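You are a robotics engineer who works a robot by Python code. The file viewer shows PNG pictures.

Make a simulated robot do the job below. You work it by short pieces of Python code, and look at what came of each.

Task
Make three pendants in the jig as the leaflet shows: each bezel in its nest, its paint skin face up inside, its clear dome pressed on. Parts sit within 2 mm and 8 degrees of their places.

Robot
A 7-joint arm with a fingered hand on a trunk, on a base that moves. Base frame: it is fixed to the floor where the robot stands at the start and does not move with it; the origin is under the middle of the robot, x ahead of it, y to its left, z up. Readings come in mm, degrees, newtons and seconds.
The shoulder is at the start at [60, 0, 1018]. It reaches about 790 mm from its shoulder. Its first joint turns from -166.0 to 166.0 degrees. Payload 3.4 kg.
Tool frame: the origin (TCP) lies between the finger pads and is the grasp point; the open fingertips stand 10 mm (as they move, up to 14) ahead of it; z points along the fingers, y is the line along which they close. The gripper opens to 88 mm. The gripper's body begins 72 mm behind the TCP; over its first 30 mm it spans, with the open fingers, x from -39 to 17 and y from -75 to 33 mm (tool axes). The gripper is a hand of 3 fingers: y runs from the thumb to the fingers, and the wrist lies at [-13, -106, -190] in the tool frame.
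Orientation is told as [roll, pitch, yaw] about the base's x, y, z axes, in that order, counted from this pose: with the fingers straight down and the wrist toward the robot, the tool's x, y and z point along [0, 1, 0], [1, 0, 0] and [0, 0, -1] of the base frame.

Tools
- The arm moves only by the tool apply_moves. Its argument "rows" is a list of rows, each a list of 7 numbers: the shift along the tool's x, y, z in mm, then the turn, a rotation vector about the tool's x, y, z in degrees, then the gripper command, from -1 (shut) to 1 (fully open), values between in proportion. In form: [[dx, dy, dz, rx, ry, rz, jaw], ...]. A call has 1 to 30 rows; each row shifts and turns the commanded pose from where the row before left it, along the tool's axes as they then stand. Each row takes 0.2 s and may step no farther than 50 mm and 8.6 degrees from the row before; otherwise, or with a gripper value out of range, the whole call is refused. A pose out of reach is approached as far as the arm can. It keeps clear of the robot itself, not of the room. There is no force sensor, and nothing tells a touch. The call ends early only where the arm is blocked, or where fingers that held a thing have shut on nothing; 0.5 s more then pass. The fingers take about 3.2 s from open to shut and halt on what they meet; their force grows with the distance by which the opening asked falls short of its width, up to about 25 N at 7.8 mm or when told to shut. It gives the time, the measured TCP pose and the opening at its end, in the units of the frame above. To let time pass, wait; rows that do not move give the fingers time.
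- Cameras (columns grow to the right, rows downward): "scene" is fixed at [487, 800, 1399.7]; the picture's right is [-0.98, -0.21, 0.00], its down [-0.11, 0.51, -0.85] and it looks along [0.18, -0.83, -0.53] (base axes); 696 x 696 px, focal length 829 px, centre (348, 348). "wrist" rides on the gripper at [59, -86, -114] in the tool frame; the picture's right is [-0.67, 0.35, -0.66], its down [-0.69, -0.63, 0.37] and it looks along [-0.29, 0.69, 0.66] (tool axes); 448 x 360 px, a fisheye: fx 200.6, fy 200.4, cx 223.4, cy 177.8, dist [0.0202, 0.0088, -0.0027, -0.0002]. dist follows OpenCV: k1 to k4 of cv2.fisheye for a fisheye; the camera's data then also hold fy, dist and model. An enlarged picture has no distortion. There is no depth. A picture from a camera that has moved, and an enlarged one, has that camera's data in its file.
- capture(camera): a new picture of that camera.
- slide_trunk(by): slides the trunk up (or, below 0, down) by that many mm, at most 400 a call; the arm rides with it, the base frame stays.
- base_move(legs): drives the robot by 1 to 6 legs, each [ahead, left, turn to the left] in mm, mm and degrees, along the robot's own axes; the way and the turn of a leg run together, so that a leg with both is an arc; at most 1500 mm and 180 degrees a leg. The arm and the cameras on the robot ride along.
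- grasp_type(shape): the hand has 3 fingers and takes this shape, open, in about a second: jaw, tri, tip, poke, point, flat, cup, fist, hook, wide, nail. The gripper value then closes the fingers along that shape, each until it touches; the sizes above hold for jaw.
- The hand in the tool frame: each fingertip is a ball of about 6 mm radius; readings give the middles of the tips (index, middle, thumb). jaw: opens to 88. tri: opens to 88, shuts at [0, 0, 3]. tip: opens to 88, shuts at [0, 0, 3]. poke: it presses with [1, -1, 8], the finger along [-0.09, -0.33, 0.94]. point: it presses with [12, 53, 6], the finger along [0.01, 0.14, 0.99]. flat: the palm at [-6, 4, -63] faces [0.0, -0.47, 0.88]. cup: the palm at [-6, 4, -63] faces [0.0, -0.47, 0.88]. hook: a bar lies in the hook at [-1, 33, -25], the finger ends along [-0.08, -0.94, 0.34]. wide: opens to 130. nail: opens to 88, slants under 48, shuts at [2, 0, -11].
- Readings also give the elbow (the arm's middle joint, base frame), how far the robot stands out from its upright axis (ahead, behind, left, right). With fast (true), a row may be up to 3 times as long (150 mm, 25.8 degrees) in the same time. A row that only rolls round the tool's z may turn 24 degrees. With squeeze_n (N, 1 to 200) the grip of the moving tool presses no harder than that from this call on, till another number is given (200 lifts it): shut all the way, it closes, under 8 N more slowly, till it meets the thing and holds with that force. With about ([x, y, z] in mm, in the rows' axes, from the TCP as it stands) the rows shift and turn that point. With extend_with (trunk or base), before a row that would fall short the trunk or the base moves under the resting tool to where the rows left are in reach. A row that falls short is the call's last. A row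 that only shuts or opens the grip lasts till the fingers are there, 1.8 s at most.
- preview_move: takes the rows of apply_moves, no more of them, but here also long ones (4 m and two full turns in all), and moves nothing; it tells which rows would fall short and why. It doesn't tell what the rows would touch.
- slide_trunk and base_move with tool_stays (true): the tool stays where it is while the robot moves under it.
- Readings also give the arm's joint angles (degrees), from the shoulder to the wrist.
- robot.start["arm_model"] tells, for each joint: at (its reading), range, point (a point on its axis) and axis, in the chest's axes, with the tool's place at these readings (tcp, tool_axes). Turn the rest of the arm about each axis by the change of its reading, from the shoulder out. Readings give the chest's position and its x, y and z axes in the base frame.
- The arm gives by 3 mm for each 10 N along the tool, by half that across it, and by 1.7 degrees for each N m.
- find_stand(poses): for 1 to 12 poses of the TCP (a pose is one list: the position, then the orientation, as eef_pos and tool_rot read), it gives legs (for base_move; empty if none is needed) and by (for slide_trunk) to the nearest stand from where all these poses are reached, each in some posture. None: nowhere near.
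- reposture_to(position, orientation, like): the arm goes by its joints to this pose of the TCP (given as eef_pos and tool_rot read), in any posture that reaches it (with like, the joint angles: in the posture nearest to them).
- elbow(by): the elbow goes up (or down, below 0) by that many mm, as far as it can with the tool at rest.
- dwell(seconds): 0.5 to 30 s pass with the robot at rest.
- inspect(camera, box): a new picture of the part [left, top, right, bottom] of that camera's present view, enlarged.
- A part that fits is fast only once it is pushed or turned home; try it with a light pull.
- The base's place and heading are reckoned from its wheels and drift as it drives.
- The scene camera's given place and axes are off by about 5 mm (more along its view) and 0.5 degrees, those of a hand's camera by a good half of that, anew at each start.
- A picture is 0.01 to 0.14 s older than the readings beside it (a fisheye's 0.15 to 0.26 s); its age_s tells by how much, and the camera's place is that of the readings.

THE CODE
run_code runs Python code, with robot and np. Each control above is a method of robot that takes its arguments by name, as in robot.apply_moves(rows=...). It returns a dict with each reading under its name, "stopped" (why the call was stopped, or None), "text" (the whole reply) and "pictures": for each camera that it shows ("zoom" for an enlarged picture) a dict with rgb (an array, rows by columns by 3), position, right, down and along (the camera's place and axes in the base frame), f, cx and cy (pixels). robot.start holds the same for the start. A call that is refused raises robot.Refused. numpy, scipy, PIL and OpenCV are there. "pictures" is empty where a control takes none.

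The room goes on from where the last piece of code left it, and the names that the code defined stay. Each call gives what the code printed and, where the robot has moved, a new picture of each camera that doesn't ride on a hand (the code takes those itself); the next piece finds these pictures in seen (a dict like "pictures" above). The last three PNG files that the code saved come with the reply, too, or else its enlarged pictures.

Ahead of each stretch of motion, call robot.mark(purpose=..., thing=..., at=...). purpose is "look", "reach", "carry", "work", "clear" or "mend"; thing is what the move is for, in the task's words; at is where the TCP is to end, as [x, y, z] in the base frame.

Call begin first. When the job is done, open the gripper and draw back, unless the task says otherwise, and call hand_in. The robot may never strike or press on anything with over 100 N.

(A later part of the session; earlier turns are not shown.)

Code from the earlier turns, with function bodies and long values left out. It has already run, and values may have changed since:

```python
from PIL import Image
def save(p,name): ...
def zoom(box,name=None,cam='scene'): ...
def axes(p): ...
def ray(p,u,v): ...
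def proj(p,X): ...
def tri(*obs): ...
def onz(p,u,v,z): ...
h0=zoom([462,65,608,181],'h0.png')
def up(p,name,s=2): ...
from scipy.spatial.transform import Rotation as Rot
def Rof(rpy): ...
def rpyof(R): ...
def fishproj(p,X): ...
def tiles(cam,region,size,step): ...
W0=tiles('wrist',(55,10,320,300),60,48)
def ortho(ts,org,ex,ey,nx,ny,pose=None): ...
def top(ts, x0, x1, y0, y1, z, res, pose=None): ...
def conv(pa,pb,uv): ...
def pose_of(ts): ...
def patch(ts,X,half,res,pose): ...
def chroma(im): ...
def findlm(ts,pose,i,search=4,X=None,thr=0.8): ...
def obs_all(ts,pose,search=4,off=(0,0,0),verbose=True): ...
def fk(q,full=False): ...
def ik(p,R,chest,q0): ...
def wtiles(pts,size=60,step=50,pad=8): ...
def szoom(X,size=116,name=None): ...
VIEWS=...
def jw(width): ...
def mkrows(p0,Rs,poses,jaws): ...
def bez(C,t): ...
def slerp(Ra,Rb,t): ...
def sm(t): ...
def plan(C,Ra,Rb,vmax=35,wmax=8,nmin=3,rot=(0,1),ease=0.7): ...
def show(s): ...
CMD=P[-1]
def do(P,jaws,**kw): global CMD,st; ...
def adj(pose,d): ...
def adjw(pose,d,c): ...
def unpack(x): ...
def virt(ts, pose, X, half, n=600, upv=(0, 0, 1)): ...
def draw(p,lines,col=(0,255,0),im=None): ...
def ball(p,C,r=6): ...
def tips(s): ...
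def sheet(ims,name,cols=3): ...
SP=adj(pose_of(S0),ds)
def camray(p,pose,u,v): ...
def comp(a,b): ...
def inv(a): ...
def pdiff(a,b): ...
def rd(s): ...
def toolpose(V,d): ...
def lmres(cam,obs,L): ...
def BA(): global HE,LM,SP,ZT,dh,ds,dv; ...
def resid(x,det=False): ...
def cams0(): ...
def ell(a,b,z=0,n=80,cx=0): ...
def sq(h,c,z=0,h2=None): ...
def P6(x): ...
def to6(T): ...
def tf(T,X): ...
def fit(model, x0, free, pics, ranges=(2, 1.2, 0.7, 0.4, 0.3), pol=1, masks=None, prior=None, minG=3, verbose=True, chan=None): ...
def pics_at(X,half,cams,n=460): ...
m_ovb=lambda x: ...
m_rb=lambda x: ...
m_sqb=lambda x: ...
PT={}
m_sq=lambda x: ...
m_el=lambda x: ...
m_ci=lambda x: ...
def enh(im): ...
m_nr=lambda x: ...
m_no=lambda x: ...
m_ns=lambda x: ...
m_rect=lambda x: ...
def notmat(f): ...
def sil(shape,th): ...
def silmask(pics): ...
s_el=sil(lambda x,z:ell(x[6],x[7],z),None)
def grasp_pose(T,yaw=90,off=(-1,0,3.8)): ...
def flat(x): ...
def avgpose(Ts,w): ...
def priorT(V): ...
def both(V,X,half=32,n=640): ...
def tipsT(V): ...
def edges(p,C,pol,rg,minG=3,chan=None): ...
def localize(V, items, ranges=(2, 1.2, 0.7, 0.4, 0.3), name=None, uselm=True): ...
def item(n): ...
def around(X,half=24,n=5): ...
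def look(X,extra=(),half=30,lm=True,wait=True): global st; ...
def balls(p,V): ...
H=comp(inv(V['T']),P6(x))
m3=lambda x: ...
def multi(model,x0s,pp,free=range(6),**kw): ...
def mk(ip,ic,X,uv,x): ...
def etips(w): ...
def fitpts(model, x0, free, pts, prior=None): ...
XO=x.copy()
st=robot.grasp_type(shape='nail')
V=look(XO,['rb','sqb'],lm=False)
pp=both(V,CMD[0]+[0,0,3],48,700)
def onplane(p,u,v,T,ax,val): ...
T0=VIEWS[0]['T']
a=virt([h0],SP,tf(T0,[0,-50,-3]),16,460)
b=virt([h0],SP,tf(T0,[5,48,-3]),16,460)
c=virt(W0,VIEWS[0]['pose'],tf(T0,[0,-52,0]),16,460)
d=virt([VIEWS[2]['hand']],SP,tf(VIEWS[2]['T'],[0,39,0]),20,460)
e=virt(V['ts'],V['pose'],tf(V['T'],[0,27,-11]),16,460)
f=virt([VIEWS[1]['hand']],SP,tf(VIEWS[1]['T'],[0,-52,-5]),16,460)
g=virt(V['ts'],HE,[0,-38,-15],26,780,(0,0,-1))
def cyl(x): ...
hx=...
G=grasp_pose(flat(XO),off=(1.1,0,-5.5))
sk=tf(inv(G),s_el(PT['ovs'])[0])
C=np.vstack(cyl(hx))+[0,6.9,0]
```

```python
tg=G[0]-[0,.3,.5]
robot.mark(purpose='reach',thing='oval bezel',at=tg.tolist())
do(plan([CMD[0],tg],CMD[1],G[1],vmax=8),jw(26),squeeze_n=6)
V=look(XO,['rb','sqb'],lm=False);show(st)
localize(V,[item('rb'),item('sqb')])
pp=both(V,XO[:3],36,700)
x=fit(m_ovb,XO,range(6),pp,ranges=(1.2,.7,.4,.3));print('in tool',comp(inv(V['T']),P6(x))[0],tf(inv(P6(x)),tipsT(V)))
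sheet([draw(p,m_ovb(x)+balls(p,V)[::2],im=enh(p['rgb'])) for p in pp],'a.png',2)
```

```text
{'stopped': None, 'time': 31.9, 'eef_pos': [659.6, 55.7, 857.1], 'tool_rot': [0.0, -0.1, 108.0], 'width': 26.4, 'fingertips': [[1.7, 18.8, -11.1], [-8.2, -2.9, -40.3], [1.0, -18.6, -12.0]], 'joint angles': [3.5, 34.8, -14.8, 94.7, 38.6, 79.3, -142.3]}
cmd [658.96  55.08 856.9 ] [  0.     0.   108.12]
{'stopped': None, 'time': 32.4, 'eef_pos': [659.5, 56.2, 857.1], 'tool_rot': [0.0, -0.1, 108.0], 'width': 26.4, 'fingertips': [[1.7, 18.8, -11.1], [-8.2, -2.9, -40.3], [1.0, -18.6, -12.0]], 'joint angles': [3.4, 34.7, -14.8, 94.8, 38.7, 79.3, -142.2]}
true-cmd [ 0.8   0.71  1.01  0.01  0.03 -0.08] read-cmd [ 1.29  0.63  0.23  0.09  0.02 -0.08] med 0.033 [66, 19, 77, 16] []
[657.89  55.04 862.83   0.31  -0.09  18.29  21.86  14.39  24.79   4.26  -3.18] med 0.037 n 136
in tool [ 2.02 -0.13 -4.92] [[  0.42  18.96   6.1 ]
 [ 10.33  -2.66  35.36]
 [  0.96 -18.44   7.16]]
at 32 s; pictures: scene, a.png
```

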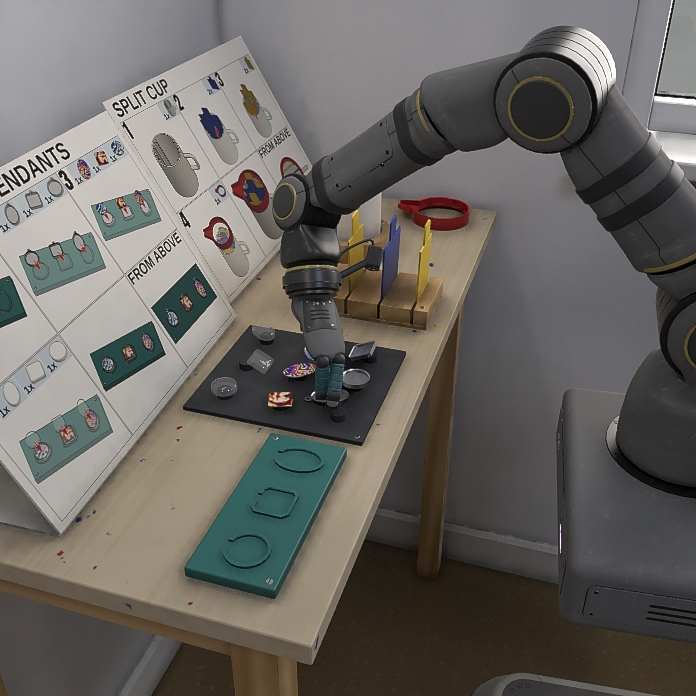

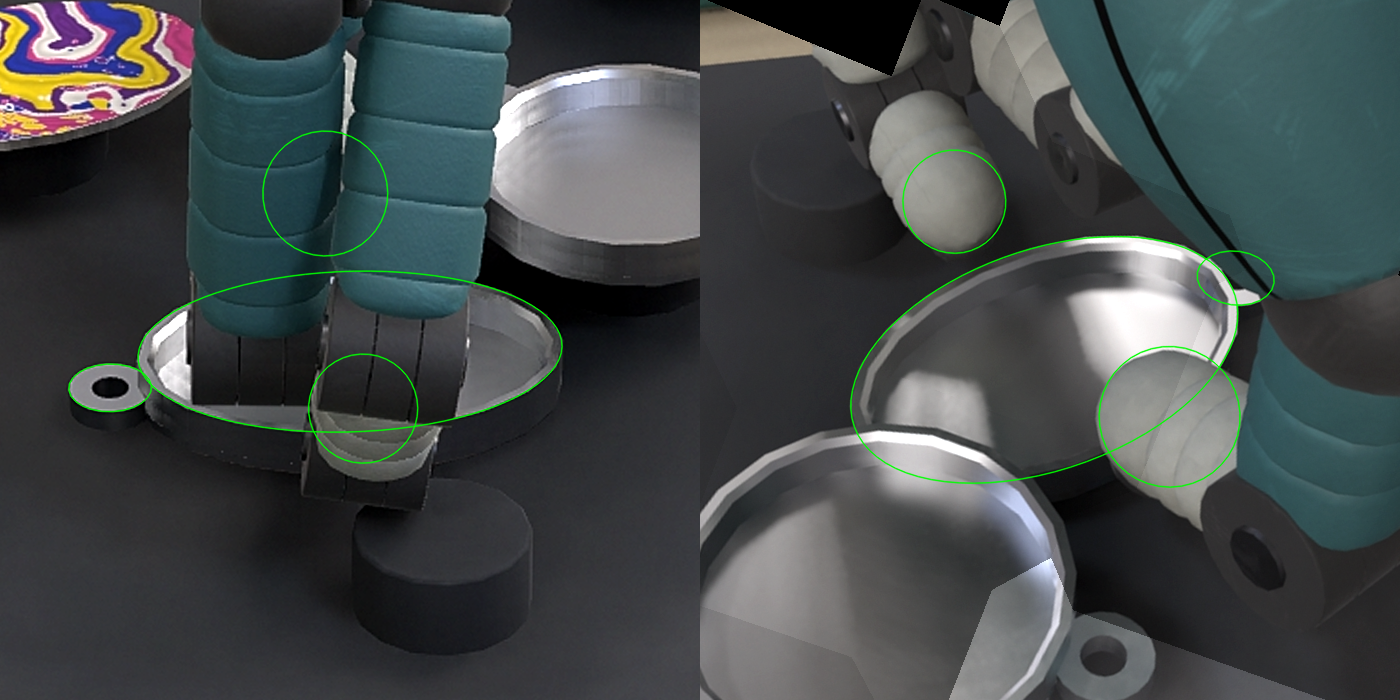

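```python
T=(CMD[0]-[0,0,1.6],CMD[1])
do([T,T],[jw(26),jw(13)],squeeze_n=6)
V=look(XO,['rb','sqb'],lm=False);show(st)
localize(V,[item('rb'),item('sqb')])
pp=both(V,XO[:3],36,700)
x=fit(m_ovb,XO,range(6),pp,ranges=(2,1.2,.7,.4,.3));print('in tool',comp(inv(V['T']),P6(x))[0],tf(inv(P6(x)),tipsT(V)))
sheet([draw(p,m_ovb(x)+balls(p,V)[::2],im=enh(p['rgb'])) for p in pp],'a.png',2)
```

```text
{'stopped': None, 'time': 33.8, 'eef_pos': [658.1, 56.2, 856.5], 'tool_rot': [0.0, -0.2, 107.8], 'width': 23.9, 'fingertips': [[2.0, 18.2, -11.0], [-6.6, -2.6, -45.3], [1.8, -17.6, -12.4]], 'joint angles': [1.9, 35.3, -16.9, 94.8, 39.9, 79.7, -143.2]}
cmd [658.96  55.08 855.3 ] [  0.     0.   108.12]
{'stopped': None, 'time': 34.3, 'eef_pos': [658.0, 56.2, 856.5], 'tool_rot': [0.0, -0.2, 107.8], 'width': 23.9, 'fingertips': [[2.0, 18.2, -11.0], [-6.9, -2.8, -48.3], [1.8, -17.6, -12.4]], 'joint angles': [1.9, 35.3, -16.9, 94.8, 39.9, 79.7, -143.2]}
true-cmd [ 0.68  0.49  1.23  0.12  0.11 -0.11] read-cmd [ 0.08  0.74  1.15  0.21  0.12 -0.25] med 0.028 [67, 18, 77, 16] []
[657.47  54.41 862.49   1.97  -0.51  18.93  21.86  14.39  24.79   4.26  -3.18] med 0.086 n 124
in tool [ 2.42 -0.42 -5.95] [[  0.82  18.74   4.53]
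 [ 10.16  -1.39  42.2 ]
 [  0.49 -17.01   6.9 ]]
at 34 s; pictures: scene, a.png
```

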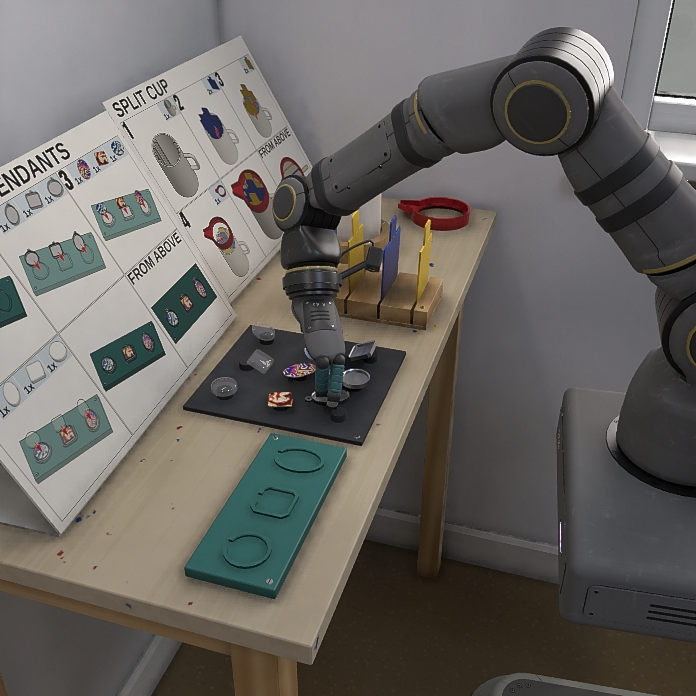

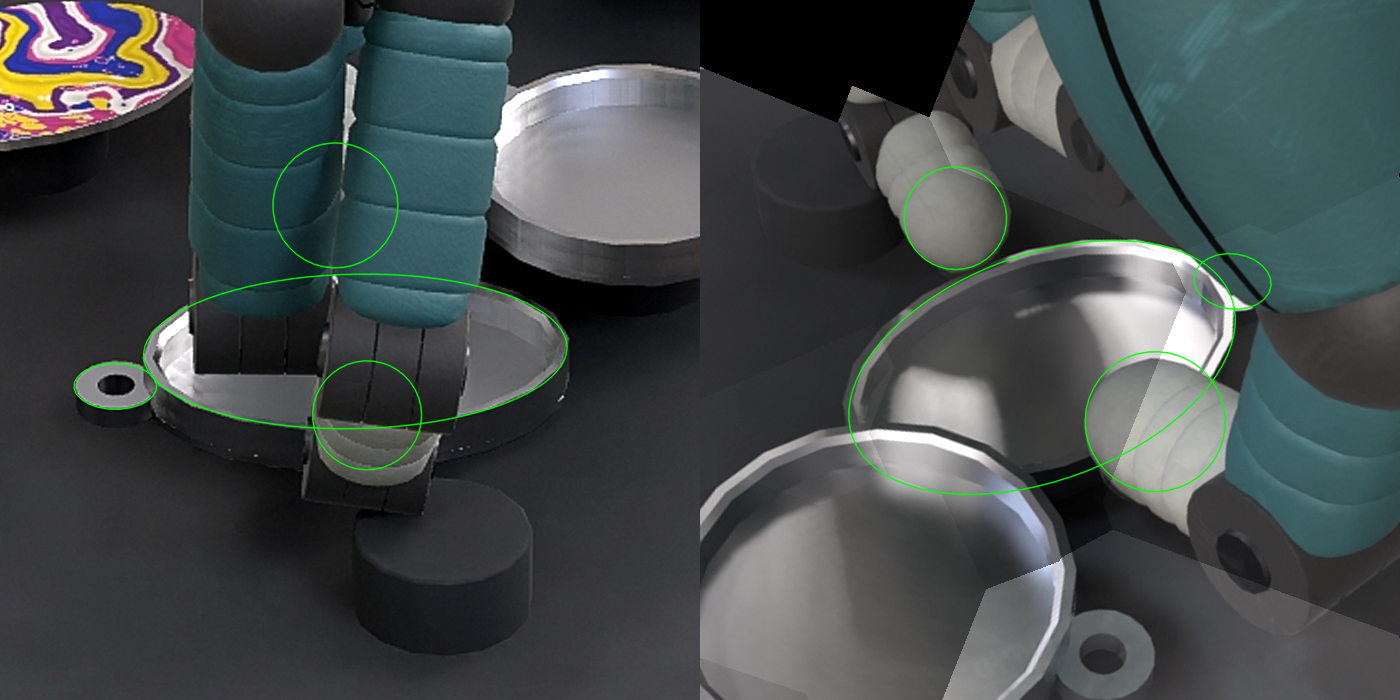

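```python
def measure(model,x0,refs,name='a.png',ranges=(2,1.2,.7,.4,.3),wait=True,lm=False,half=36,**kw):
    global V,pp,H
    V=look(x0,refs,lm=lm,wait=wait)
    if wait: show(st)
    localize(V,[item(n) for n in refs])
    pp=both(V,x0[:3],half,700)
    if 'masks' in kw and kw['masks']=='sil': kw['masks']=silmask(pp)
    x=fit(model,x0,range(6),pp,ranges=ranges,**kw);H=comp(inv(V['T']),P6(x))
    print('in tool',H[0],rpyof(H[1].T),'tips in part',tf(inv(P6(x)),tipsT(V)).ravel())
    sheet([draw(p,model(x),im=enh(p['rgb'])) for p in pp],name,2)
    return x
x=measure(m_ovb,XO,['rb','sqb'],'b.png',wait=False)
robot.mark(purpose='carry',thing='oval bezel',at=[665,174,863])
do([(CMD[0]+[0,0,h],CMD[1]) for h in (2.5,6)],jw(13))
x0=x.copy();x0[2]+=5.3
x=measure(m_ovb,x0,['rb','sqb'])
```

```text
true-cmd [ 0.68  0.48  1.23  0.12  0.11 -0.11] read-cmd [ 0.08  0.74  1.15  0.21  0.12 -0.25] med 0.028 [67, 18, 77, 16] []
[657.49  54.41 862.49   1.98  -0.52  18.99  21.86  14.39  24.79   4.26  -3.18] med 0.081 n 124
in tool [ 2.42 -0.42 -5.95] [ 1.17  1.57 89.04] tips in part [  0.83  18.74   4.53  10.16  -1.39  42.2    0.47 -17.     6.9 ]
{'stopped': None, 'time': 35.2, 'eef_pos': [658.9, 57.5, 861.7], 'tool_rot': [0.1, -0.2, 108.0], 'width': 23.9, 'fingertips': [[2.0, 18.2, -11.0], [-6.8, -2.4, -48.8], [1.8, -17.6, -12.4]], 'joint angles': [1.7, 34.6, -17.0, 94.8, 39.5, 80.1, -142.6]}
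cmd [658.96  55.08 861.3 ] [  0.     0.   108.12]
{'stopped': None, 'time': 35.7, 'eef_pos': [659.0, 57.5, 861.9], 'tool_rot': [0.0, -0.2, 108.0], 'width': 23.9, 'fingertips': [[2.0, 18.2, -11.0], [-6.8, -2.4, -48.8], [1.8, -17.6, -12.4]], 'joint angles': [1.7, 34.5, -17.0, 94.8, 39.5, 80.1, -142.6]}
true-cmd [ 0.49  0.9   0.67  0.05  0.09 -0.06] read-cmd [ 0.07  1.99  0.37  0.13  0.1  -0.12] med 0.031 [73, 18, 77, 16] []
[657.06  55.33 868.54  -0.24   0.6   17.38  21.86  14.39  24.79   4.26  -3.18] med 0.038 n 141
in tool [ 2.48  0.13 -6.56] [-0.57 -0.11 90.68] tips in part [  0.22  18.07   4.48   8.89  -2.5   42.32   0.83 -17.73   5.81]
at 36 s; pictures: scene, b.png, a.png
```

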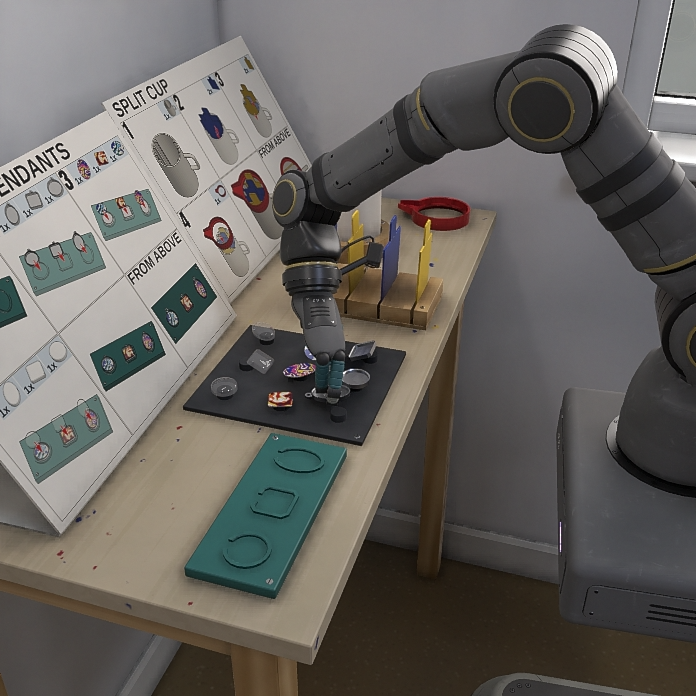

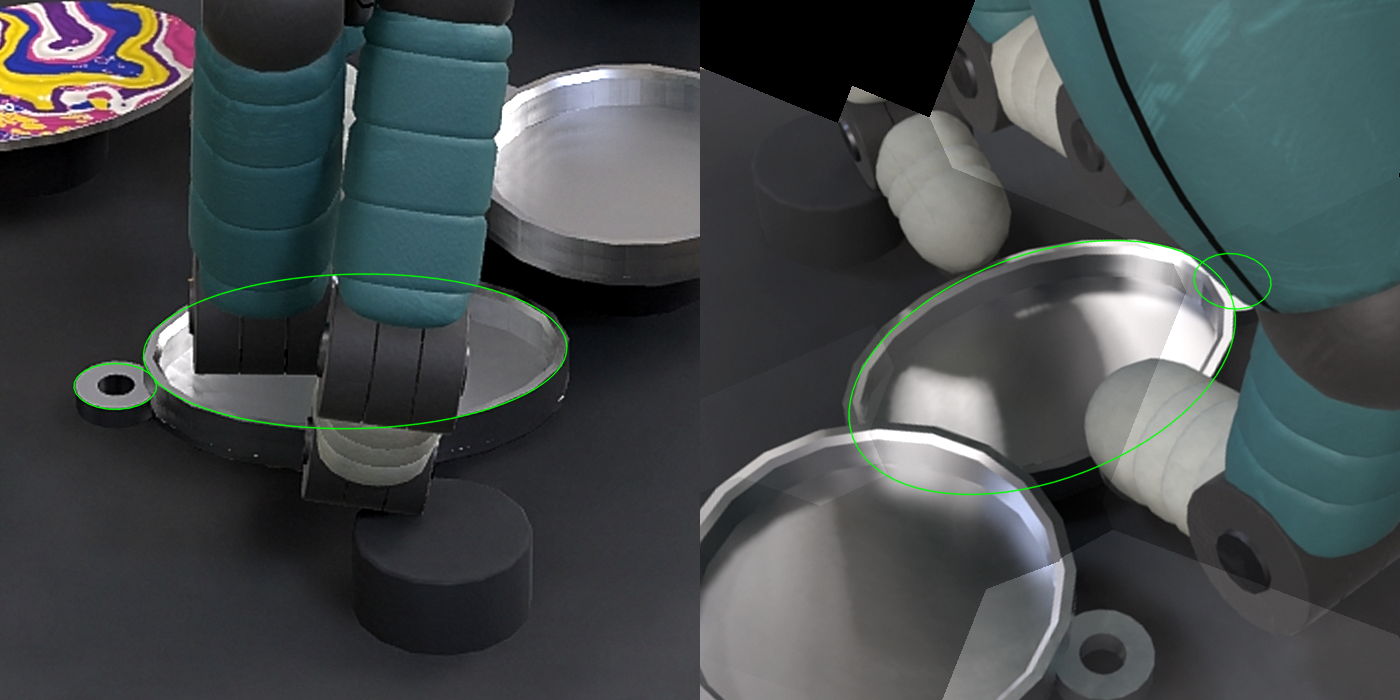

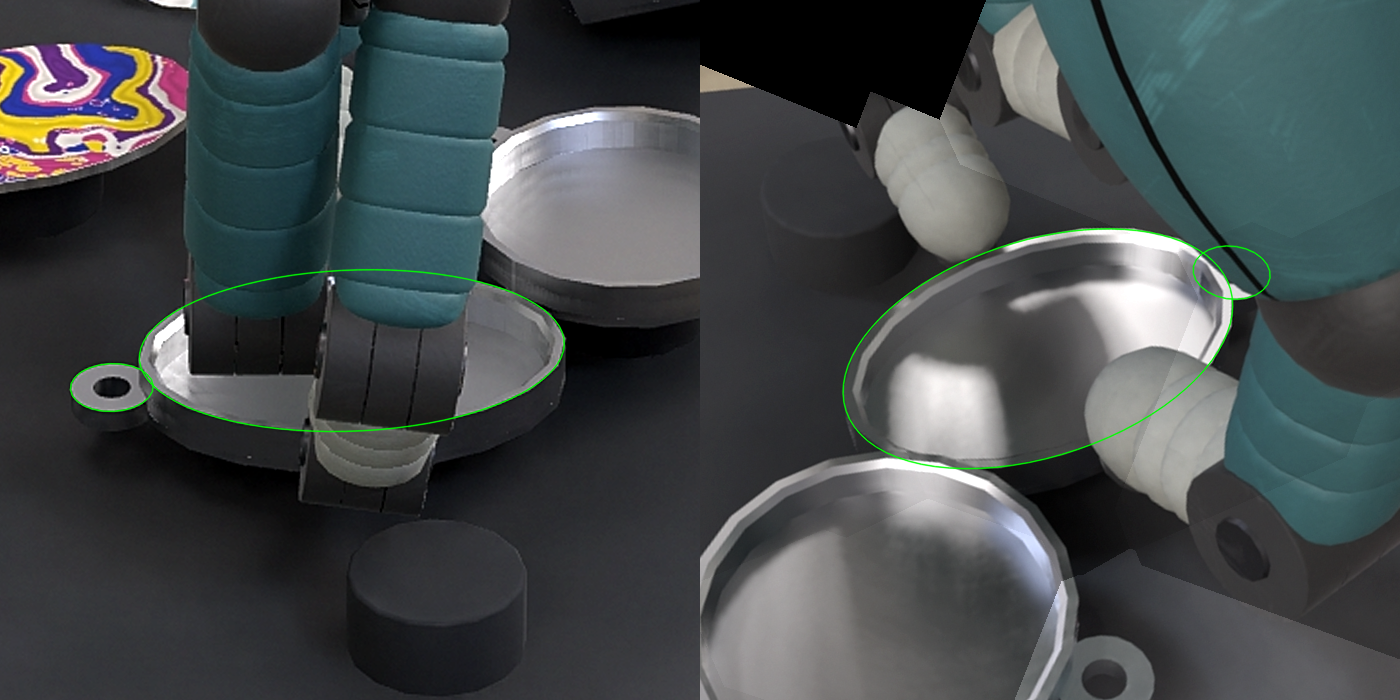

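```python
NY=-5.92
def nest(n,z): return P6([PT[n][0],PT[n][1],z,0,0,NY])
def carry(Tt,up1,up2,jaw,vmax=26,rot=(.15,.85),**kw):
    P=plan([CMD[0],CMD[0]+[0,0,up1*.8],CMD[0]+[0,0,up1],Tt[0]+[0,0,up2],Tt[0]+[0,0,up2*.8],Tt[0]],CMD[1],Tt[1],vmax=vmax,rot=rot,ease=.25)
    return do(P,jaw(len(P)) if callable(jaw) else jaw,**kw)
OFF=np.array([.5,.6,.5])
Tt=comp(nest('no',873.6),inv(H));Tt=(Tt[0]-OFF,Tt[1])
robot.mark(purpose='carry',thing='oval bezel',at=(Tt[0]-[0,0,4.5]).tolist())
carry(Tt,26,20,jw(13))
def held(x): return np.r_[to6(comp((CMD[0]+OFF,CMD[1]),H)),x[6:]]
x=measure(m_ovb,held(x),['ns','nr'],lm=True)
print('err',pdiff(P6(x),nest('no',868.8)))
```

```text
{'stopped': None, 'time': 38.2, 'eef_pos': [665.9, 173.8, 868.1], 'tool_rot': [-0.5, 0.0, 85.0], 'width': 23.9, 'fingertips': [[2.0, 18.2, -11.0], [-6.8, -2.4, -48.8], [1.8, -17.6, -12.4]], 'joint angles': [-9.6, 23.6, -11.9, 109.7, 52.3, 57.1, -119.9]}
cmd [664.87 172.82 866.56] [-0.57 -0.11 84.76]
{'stopped': None, 'time': 38.7, 'eef_pos': [665.8, 173.8, 868.1], 'tool_rot': [-0.6, 0.0, 85.0], 'width': 23.9, 'fingertips': [[2.0, 18.2, -11.0], [-6.8, -2.4, -48.8], [1.8, -17.6, -12.4]], 'joint angles': [-9.6, 23.6, -11.9, 109.7, 52.3, 57.1, -120.0]}
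true-cmd [ 0.23  0.23  1.6  -0.16 -0.06  0.37] read-cmd [ 1.24  1.    1.49 -0.06  0.01  0.25] med 0.028 [30, 39, 39, 35] [4, 5, 6, 10, 11, 16]
[662.61 173.38 874.72  -0.19   0.06  -5.36  21.86  14.39  24.79   4.26  -3.18] med 0.042 n 116
in tool [ 2.44  0.12 -6.59] [-0.69 -0.15 90.49] tips in part [  0.23  18.07   4.46   8.75  -2.55  42.31   0.72 -17.73   5.77]
err [-0.24 -0.39  5.92 -0.19  0.06  0.56]
at 39 s; pictures: scene, a.png
```

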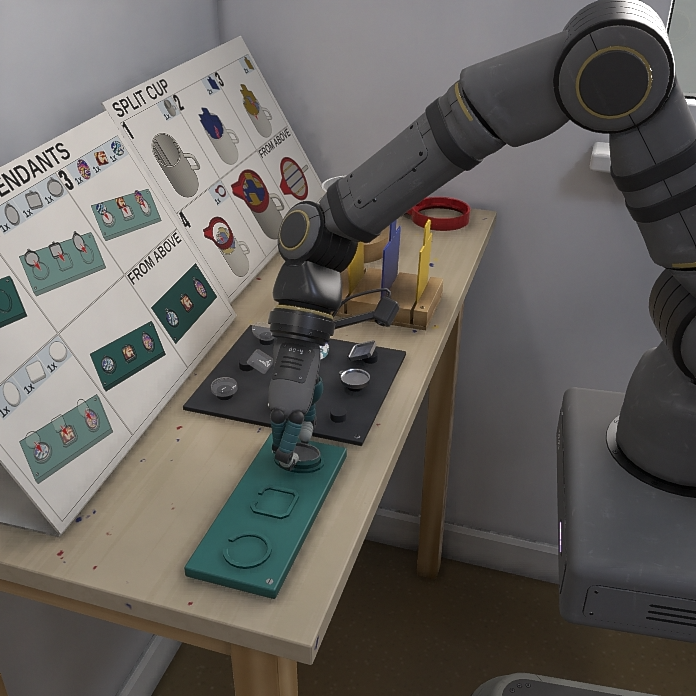

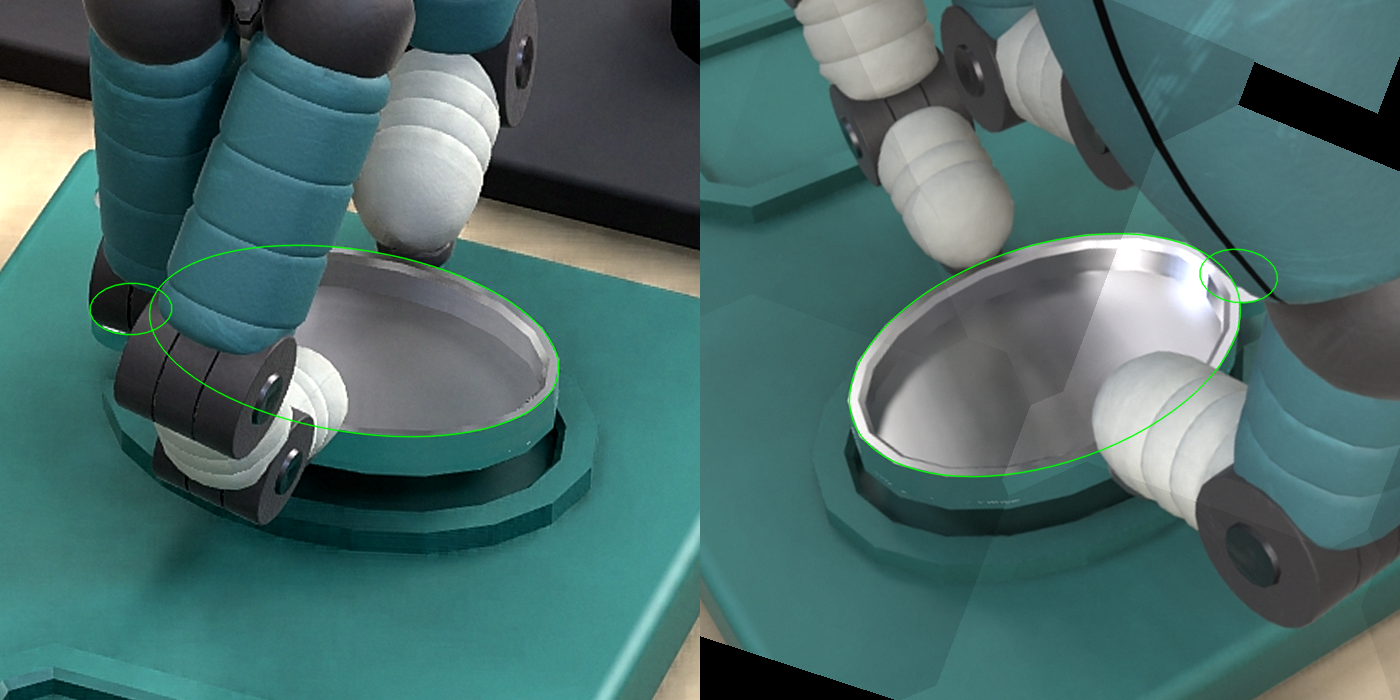

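```python
def corrected(x,Tgoal):
    # command that brings the held part (measured at x) to Tgoal
    D=comp(Tgoal,inv(P6(x)));Tn=comp(D,V['T']);return (CMD[0]+Tn[0]-V['T'][0],D[1]@CMD[1])
Tt=corrected(x,nest('no',869.1))
P=plan([CMD[0],np.r_[Tt[0][:2],CMD[0][2]-2],Tt[0]],CMD[1],Tt[1],vmax=2.5,rot=(0,.5))
do(P+[P[-1]],[jw(13)]*len(P)+[jw(32)])
x=measure(m_ovb,np.r_[to6(nest('no',868.8)),x[6:]],['ns','nr'],lm=True)
print('err',pdiff(P6(x),nest('no',868.8)))
```

```text
{'stopped': None, 'time': 40.5, 'eef_pos': [664.8, 172.8, 861.3], 'tool_rot': [-0.5, -0.6, 84.5], 'width': 31.5, 'fingertips': [[0.9, 22.3, -10.7], [-6.2, -3.4, -39.9], [0.8, -22.7, -11.6]], 'joint angles': [-9.1, 24.4, -11.5, 110.1, 53.5, 56.4, -121.0]}
cmd [665.12 173.2  860.94] [-0.62 -0.31 84.2 ]
{'stopped': None, 'time': 41.0, 'eef_pos': [664.8, 172.8, 861.3], 'tool_rot': [-0.5, -0.6, 84.5], 'width': 31.5, 'fingertips': [[0.9, 22.3, -10.7], [-6.2, -3.4, -39.9], [0.8, -22.7, -11.6]], 'joint angles': [-9.1, 24.4, -11.5, 110.1, 53.5, 56.4, -121.0]}
true-cmd [0.03 0.08 0.68 0.12 0.07 0.37] read-cmd [0.32 0.13 0.25 0.27 0.06 0.33] med 0.018 [31, 36, 39, 33] [4, 5, 6, 10, 11]
[662.46 173.56 868.84  -0.09  -0.02  -5.58  21.86  14.39  24.79   4.26  -3.18] med 0.041 n 121
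in tool [ 2.63  0.07 -7.24] [-0.51 -0.51 90.15] tips in part [  1.64  22.21   3.67   8.55  -3.73  32.7    1.85 -22.8    4.17]
err [-0.39 -0.21  0.04 -0.09 -0.02  0.34]
at 41 s; pictures: scene, a.png
```

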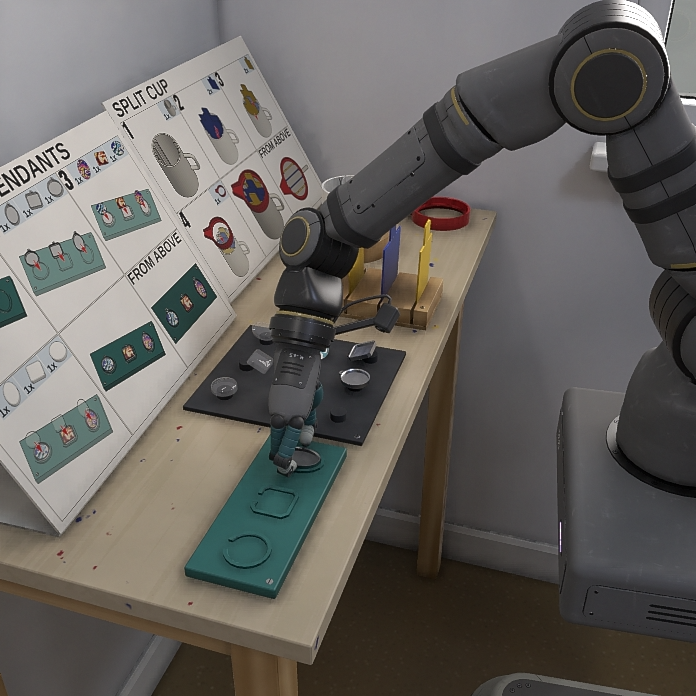

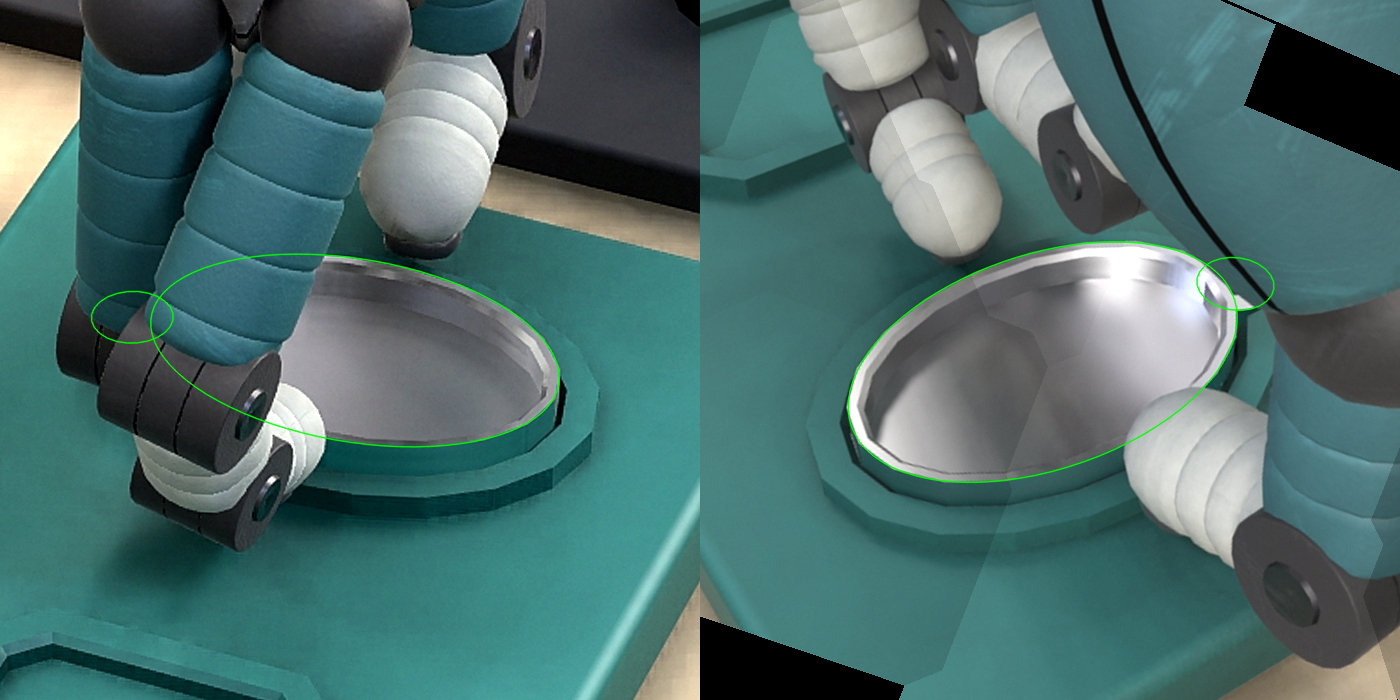

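```python
PT['ovb']=x.copy();OFF=np.array([.4,.4,.9])
def cmdof(T): return (T[0]-OFF,T[1])
G=grasp_pose(flat(PT['rb']),yaw=55+30.86,off=(1.2,0,-5.6))
robot.mark(purpose='reach',thing='round bezel',at=G[0].tolist())
carry(cmdof(G),28,26,jw(37),vmax=28)
x=measure(m_rb,PT['rb'],['sqb','rb'],lm=True)
print(pdiff(V['T'],G))
```

```text
{'stopped': None, 'time': 43.8, 'eef_pos': [636.8, 25.7, 867.2], 'tool_rot': [0.4, 0.0, 54.8], 'width': 37.3, 'fingertips': [[1.4, 24.0, -11.5], [-6.2, -3.4, -39.9], [-0.5, -25.1, -12.5]], 'joint angles': [4.6, 15.8, -21.9, 122.6, 57.5, 52.9, -120.6]}
cmd [635.17  25.   865.37] [ 0.  0. 55.]
{'stopped': None, 'time': 44.3, 'eef_pos': [636.7, 25.8, 867.2], 'tool_rot': [0.4, 0.0, 54.8], 'width': 37.3, 'fingertips': [[1.4, 24.0, -11.5], [-6.2, -3.4, -39.9], [-0.5, -25.1, -12.5]], 'joint angles': [4.6, 15.8, -21.8, 122.6, 57.5, 52.8, -120.5]}
true-cmd [ 0.19 -0.39  1.31  0.17  0.4  -0.04] read-cmd [ 1.43  0.81  1.21  0.28  0.32 -0.17] med 0.031 [77, 4, 67, 16] [0, 1, 2, 3, 4, 8, 13, 14, 15, 16, 17, 18, 19, 20]
[634.55  26.09 871.88  -0.     0.1  -30.87  16.85  17.    19.78   4.27  -3.17] med 0.035 n 168
in tool [ 1.55  0.74 -5.19] [ 0.34  0.03 85.83] tips in part [  1.88  23.19   6.3    7.63  -4.69  34.66   0.21 -25.92   7.31]
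[-0.21 -0.79  0.41  0.17  0.4  -0.04]
at 44 s; pictures: scene, a.png
```

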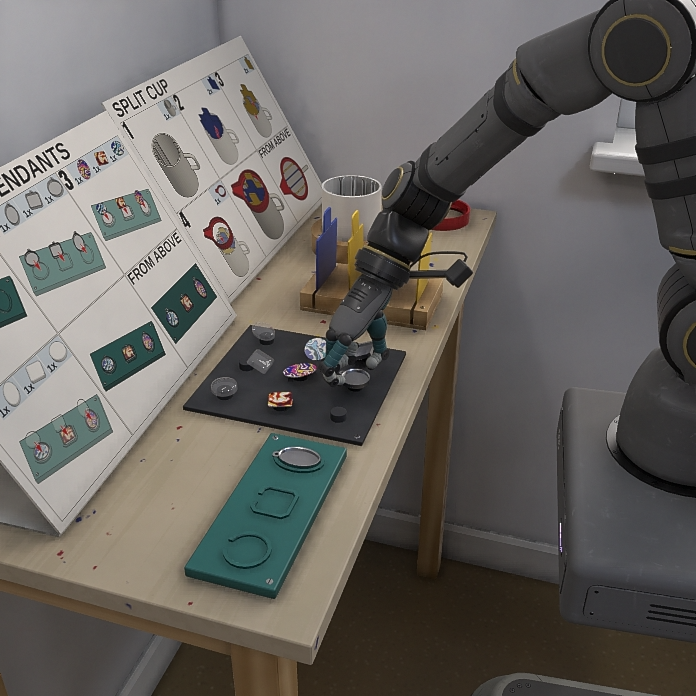

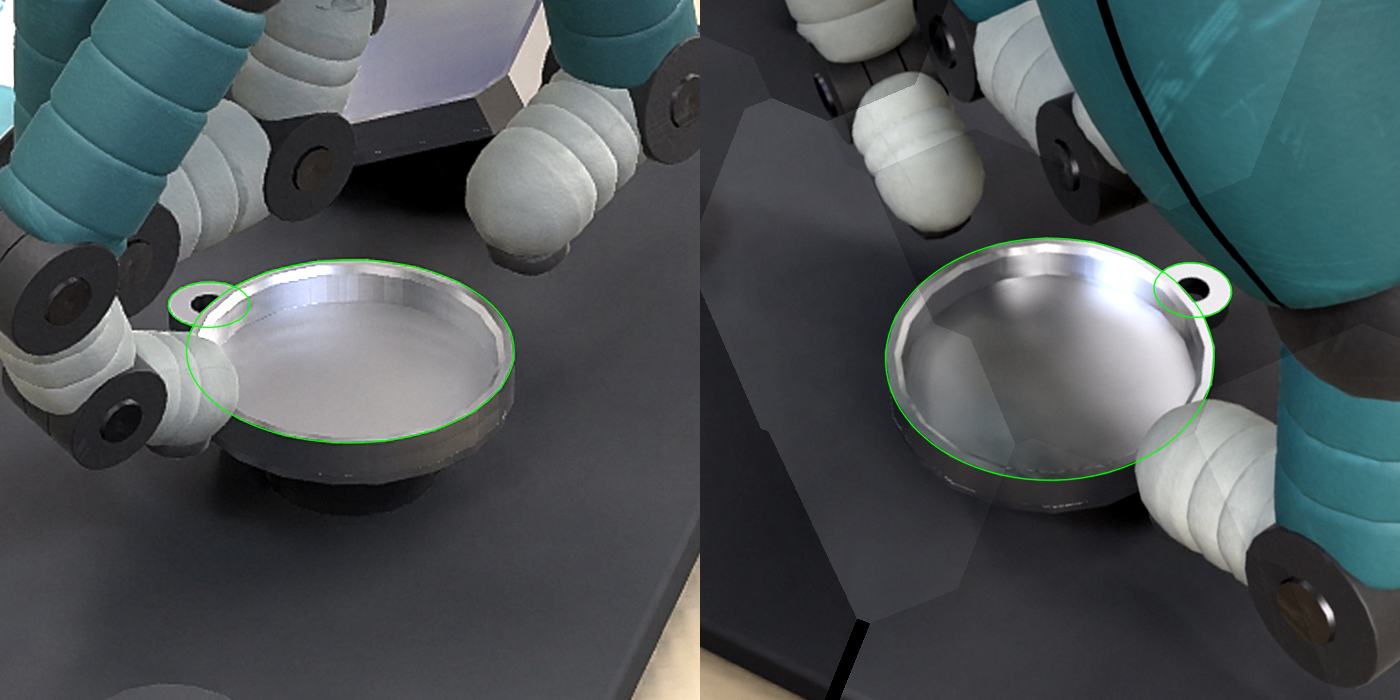

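```python
def settle_close(want,w0,w1,sq=5):
    T=(CMD[0]+V['T'][1]@(H[0]-np.array(want)),CMD[1])
    return do([T,T],[jw(w0),jw(w1)],squeeze_n=sq)
settle_close([1.5,0,-6.4],37,19,5)
x=measure(m_rb,PT['rb'],['sqb'],lm=True)
T_=tipsT(V);sheet([enh(virt(V['s'],SP,T_[i]-[0,0,4],14,600)['rgb']) for i in (0,2)],'b.png',2)
```

```text
{'stopped': None, 'time': 45.8, 'eef_pos': [635.7, 25.4, 864.8], 'tool_rot': [0.4, 0.0, 54.8], 'width': 27.4, 'fingertips': [[1.2, 19.4, -9.7], [-6.8, -3.2, -45.0], [1.1, -21.2, -11.4]], 'joint angles': [4.6, 15.8, -21.8, 122.7, 57.6, 52.7, -120.7]}
cmd [635.54  25.64 864.16] [ 0.  0. 55.]
{'stopped': None, 'time': 46.3, 'eef_pos': [635.7, 25.3, 864.8], 'tool_rot': [0.4, 0.0, 54.8], 'width': 27.5, 'fingertips': [[1.2, 19.4, -9.7], [-7.0, -2.7, -46.2], [1.1, -21.2, -11.4]], 'joint angles': [4.6, 15.8, -21.8, 122.7, 57.6, 52.7, -120.7]}
true-cmd [-0.46 -0.76  1.66  0.16  0.35 -0.04] read-cmd [ 0.03 -0.3   1.05  0.2   0.31 -0.16] med 0.04 [77, 4] [0, 1, 2, 3, 4, 8, 14, 15, 16, 17, 18, 19, 20]
[633.7   25.27 871.83   0.06   0.03 -31.33  16.85  17.    19.78   4.27  -3.17] med 0.034 n 154
in tool [ 1.4  -0.48 -6.  ] [ 0.33  0.1  86.29] tips in part [  1.5   19.83   3.66   8.47  -2.7   40.15  -1.01 -20.69   5.43]
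at 46 s; pictures: scene, a.png, b.png
```

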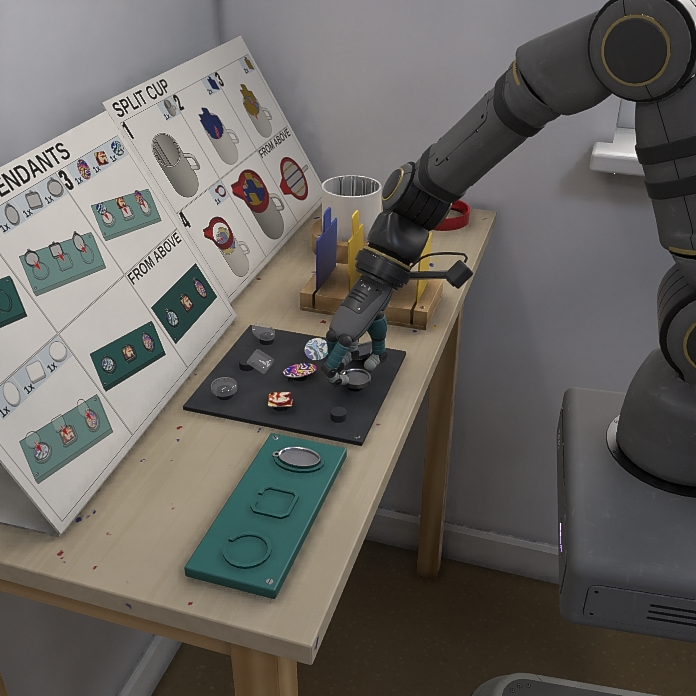

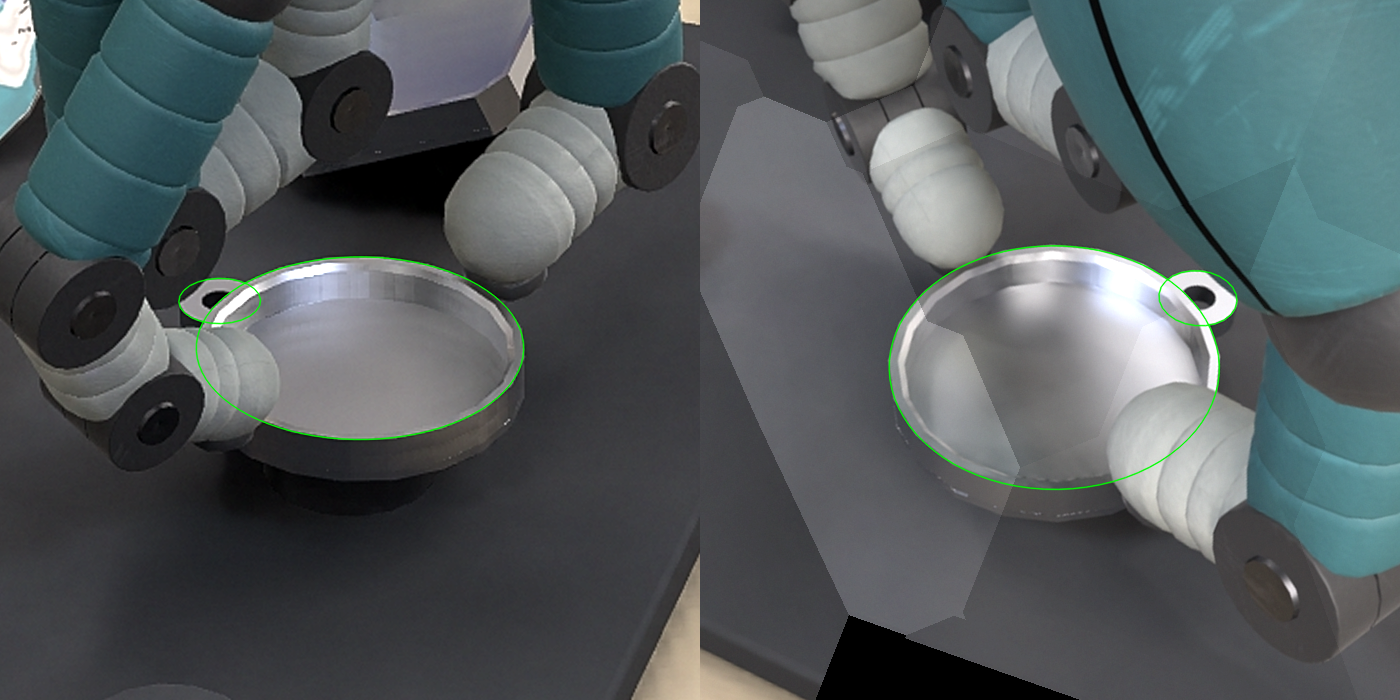

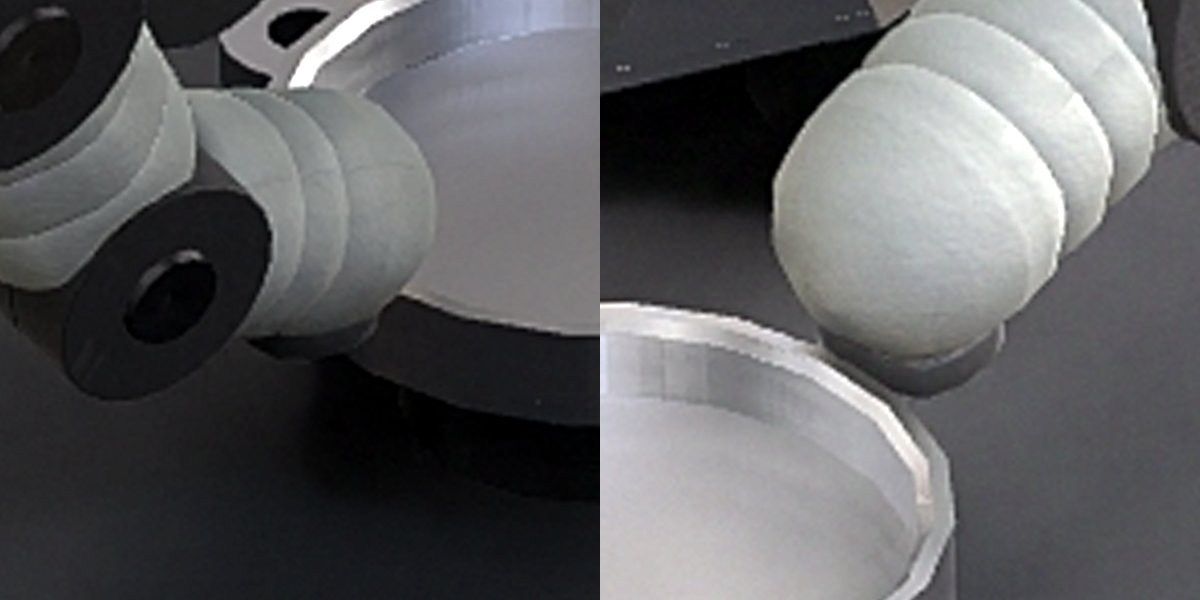

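```python
OFF=np.array([.2,.4,1.2])
Tt=cmdof(comp(nest('nr',874.1),inv(H)))
robot.mark(purpose='carry',thing='round bezel',at=(Tt[0]-[0,0,4.5]).tolist())
def carry(Tt,up1,up2,jaw,vmax=30,rot=(.15,.85),lead=(),**kw):
    pre=[(CMD[0]+np.array(l,float),CMD[1]) for l in lead];S=pre[-1][0] if pre else CMD[0]
    P=pre+plan([S,CMD[0]+[0,0,up1*.8],CMD[0]+[0,0,up1],Tt[0]+[0,0,up2],Tt[0]+[0,0,up2*.8],Tt[0]],CMD[1],Tt[1],vmax=vmax,rot=rot,ease=.25)
    return do(P,jaw(len(P)) if callable(jaw) else jaw,**kw)
carry(Tt,22,20,jw(19),vmax=42,lead=[(0,0,3)])
x=measure(m_rb,held(x),['ns','ovb'],lm=True)
print('err',pdiff(P6(x),nest('nr',868.8)))
```

```text
{'stopped': None, 'time': 50.2, 'eef_pos': [677.5, 302.4, 866.5], 'tool_rot': [0.7, 0.2, 80.5], 'width': 27.5, 'fingertips': [[1.2, 19.4, -9.7], [-7.0, -2.7, -46.2], [1.1, -21.2, -11.4]], 'joint angles': [-22.3, 28.2, -5.7, 102.2, 53.8, 45.4, -100.2]}
cmd [677.42 302.76 866.89] [ 0.33  0.1  80.37]
{'stopped': None, 'time': 50.7, 'eef_pos': [678.7, 301.8, 868.2], 'tool_rot': [0.7, 0.2, 80.5], 'width': 27.5, 'fingertips': [[1.2, 19.4, -9.7], [-7.0, -2.7, -46.2], [1.1, -21.2, -11.4]], 'joint angles': [-22.2, 28.0, -5.8, 102.2, 53.7, 45.6, -100.2]}
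true-cmd [-0.31 -1.43  1.13 -0.15  0.3   0.15] read-cmd [ 1.24 -1.08  1.58 -0.05  0.32  0.07] med 0.026 [73, 51, 22, 0] [0, 1, 2, 15]
[675.86 301.34 873.11  -0.23   1.71  -3.22  16.85  17.    19.78   4.27  -3.17] med 0.073 n 95
in tool [ 1.28 -0.23 -5.08] [-1.06 -0.21 83.75] tips in part [  2.13  19.5    4.69   7.2   -3.42  41.26  -2.22 -20.88   6.25]
err [-0.33 -1.58  4.31 -0.19  1.72  2.69]
at 51 s; pictures: scene, a.png
```

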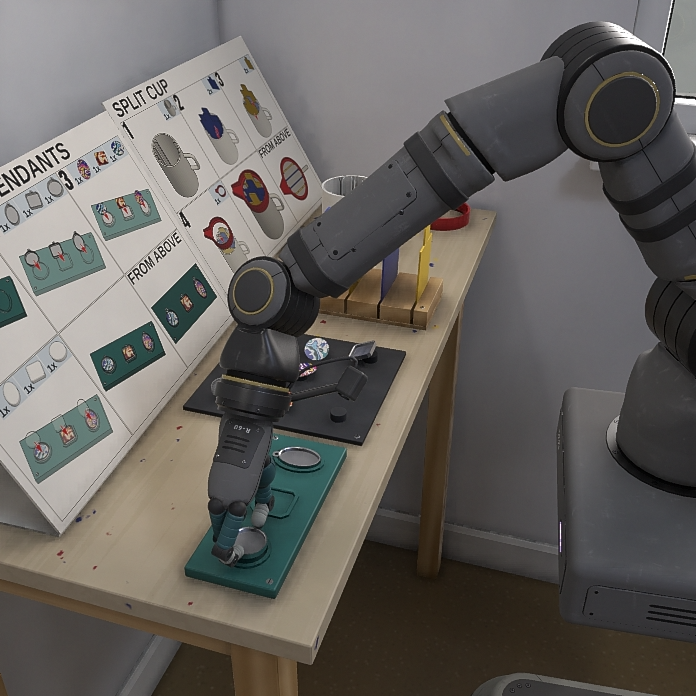

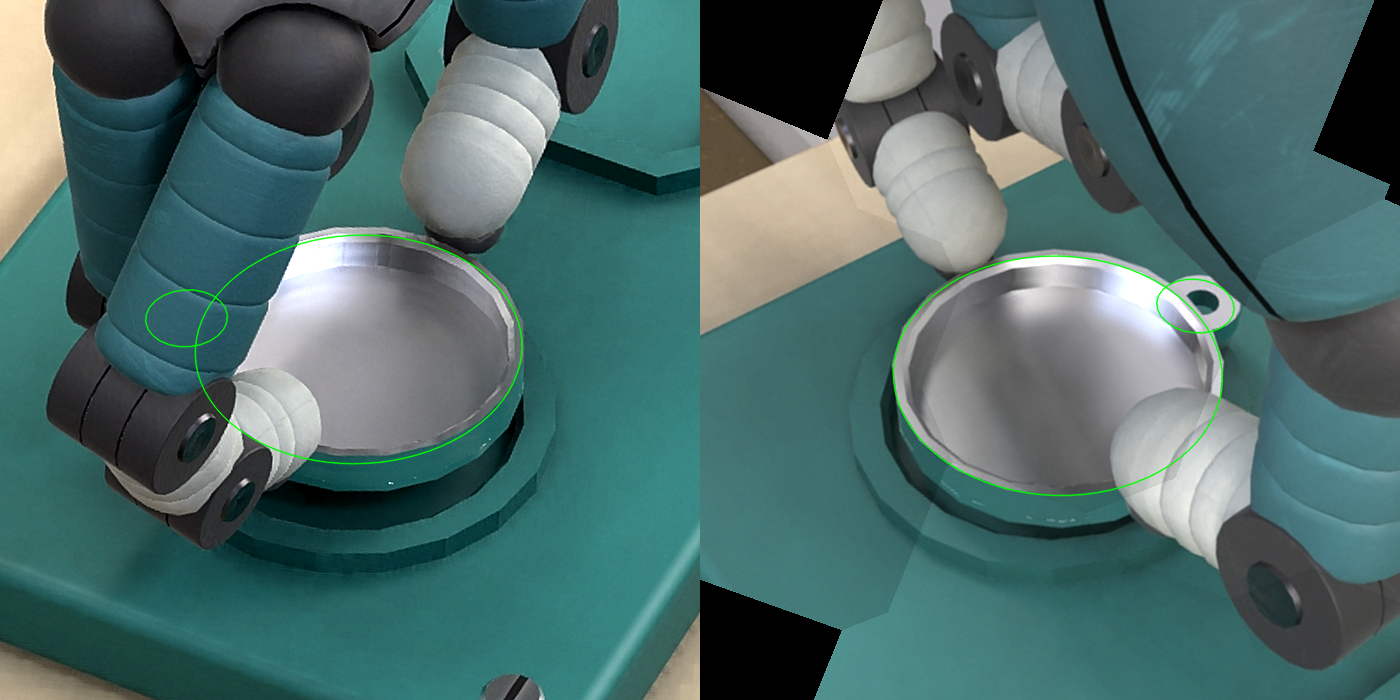

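```python
def measure(model,x0,refs,name='a.png',ranges=(1.2,.7,.4,.3),wait=True,lm=True,half=36,Hin=None,**kw):
    global V,pp,H
    V=look(x0,refs,lm=lm,wait=wait)
    if wait: show(st)
    localize(V,[item(n) for n in refs])
    if Hin is not None: x0=np.r_[to6(comp(V['T'],Hin)),x0[6:]]
    pp=both(V,x0[:3],half,700)
    if 'masks' in kw and kw['masks']=='sil': kw['masks']=silmask(pp)
    x=fit(model,x0,range(6),pp,ranges=ranges,**kw);H=comp(inv(V['T']),P6(x))
    print('in tool',H[0],rpyof(H[1].T),'tips in part',tf(inv(P6(x)),tipsT(V))[::2].ravel())
    sheet([draw(p,model(x),im=enh(p['rgb'])) for p in pp],name,2)
    return x
H0=(np.array([1.4,-.48,-6.]),Rof([.33,.1,86.29]).T)
x=measure(m_rb,x,['ns','ovb'],wait=False,Hin=H0)
print('err',pdiff(P6(x),nest('nr',868.8)))
sheet([draw(p,m_rb(x)+m_nr(PT['nr']),im=enh(p['rgb'])) for p in pp],'a.png',2)
```

```text
true-cmd [-0.29 -1.43  1.12 -0.12  0.3   0.15] read-cmd [ 1.24 -1.08  1.58 -0.05  0.32  0.07] med 0.012 [73, 49, 22, 0] [0, 1, 2, 15]
[675.57 300.95 873.65   0.2    1.92  -3.29  16.85  17.    19.78   4.27  -3.17] med 0.08 n 118
in tool [ 1.53 -0.65 -5.62] [-1.33  0.15 83.8 ] tips in part [  2.4   19.92   4.03  -1.93 -20.44   5.84]
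err [-0.62 -1.97  4.85  0.24  1.92  2.63]
at 51 s; pictures: a.png
```

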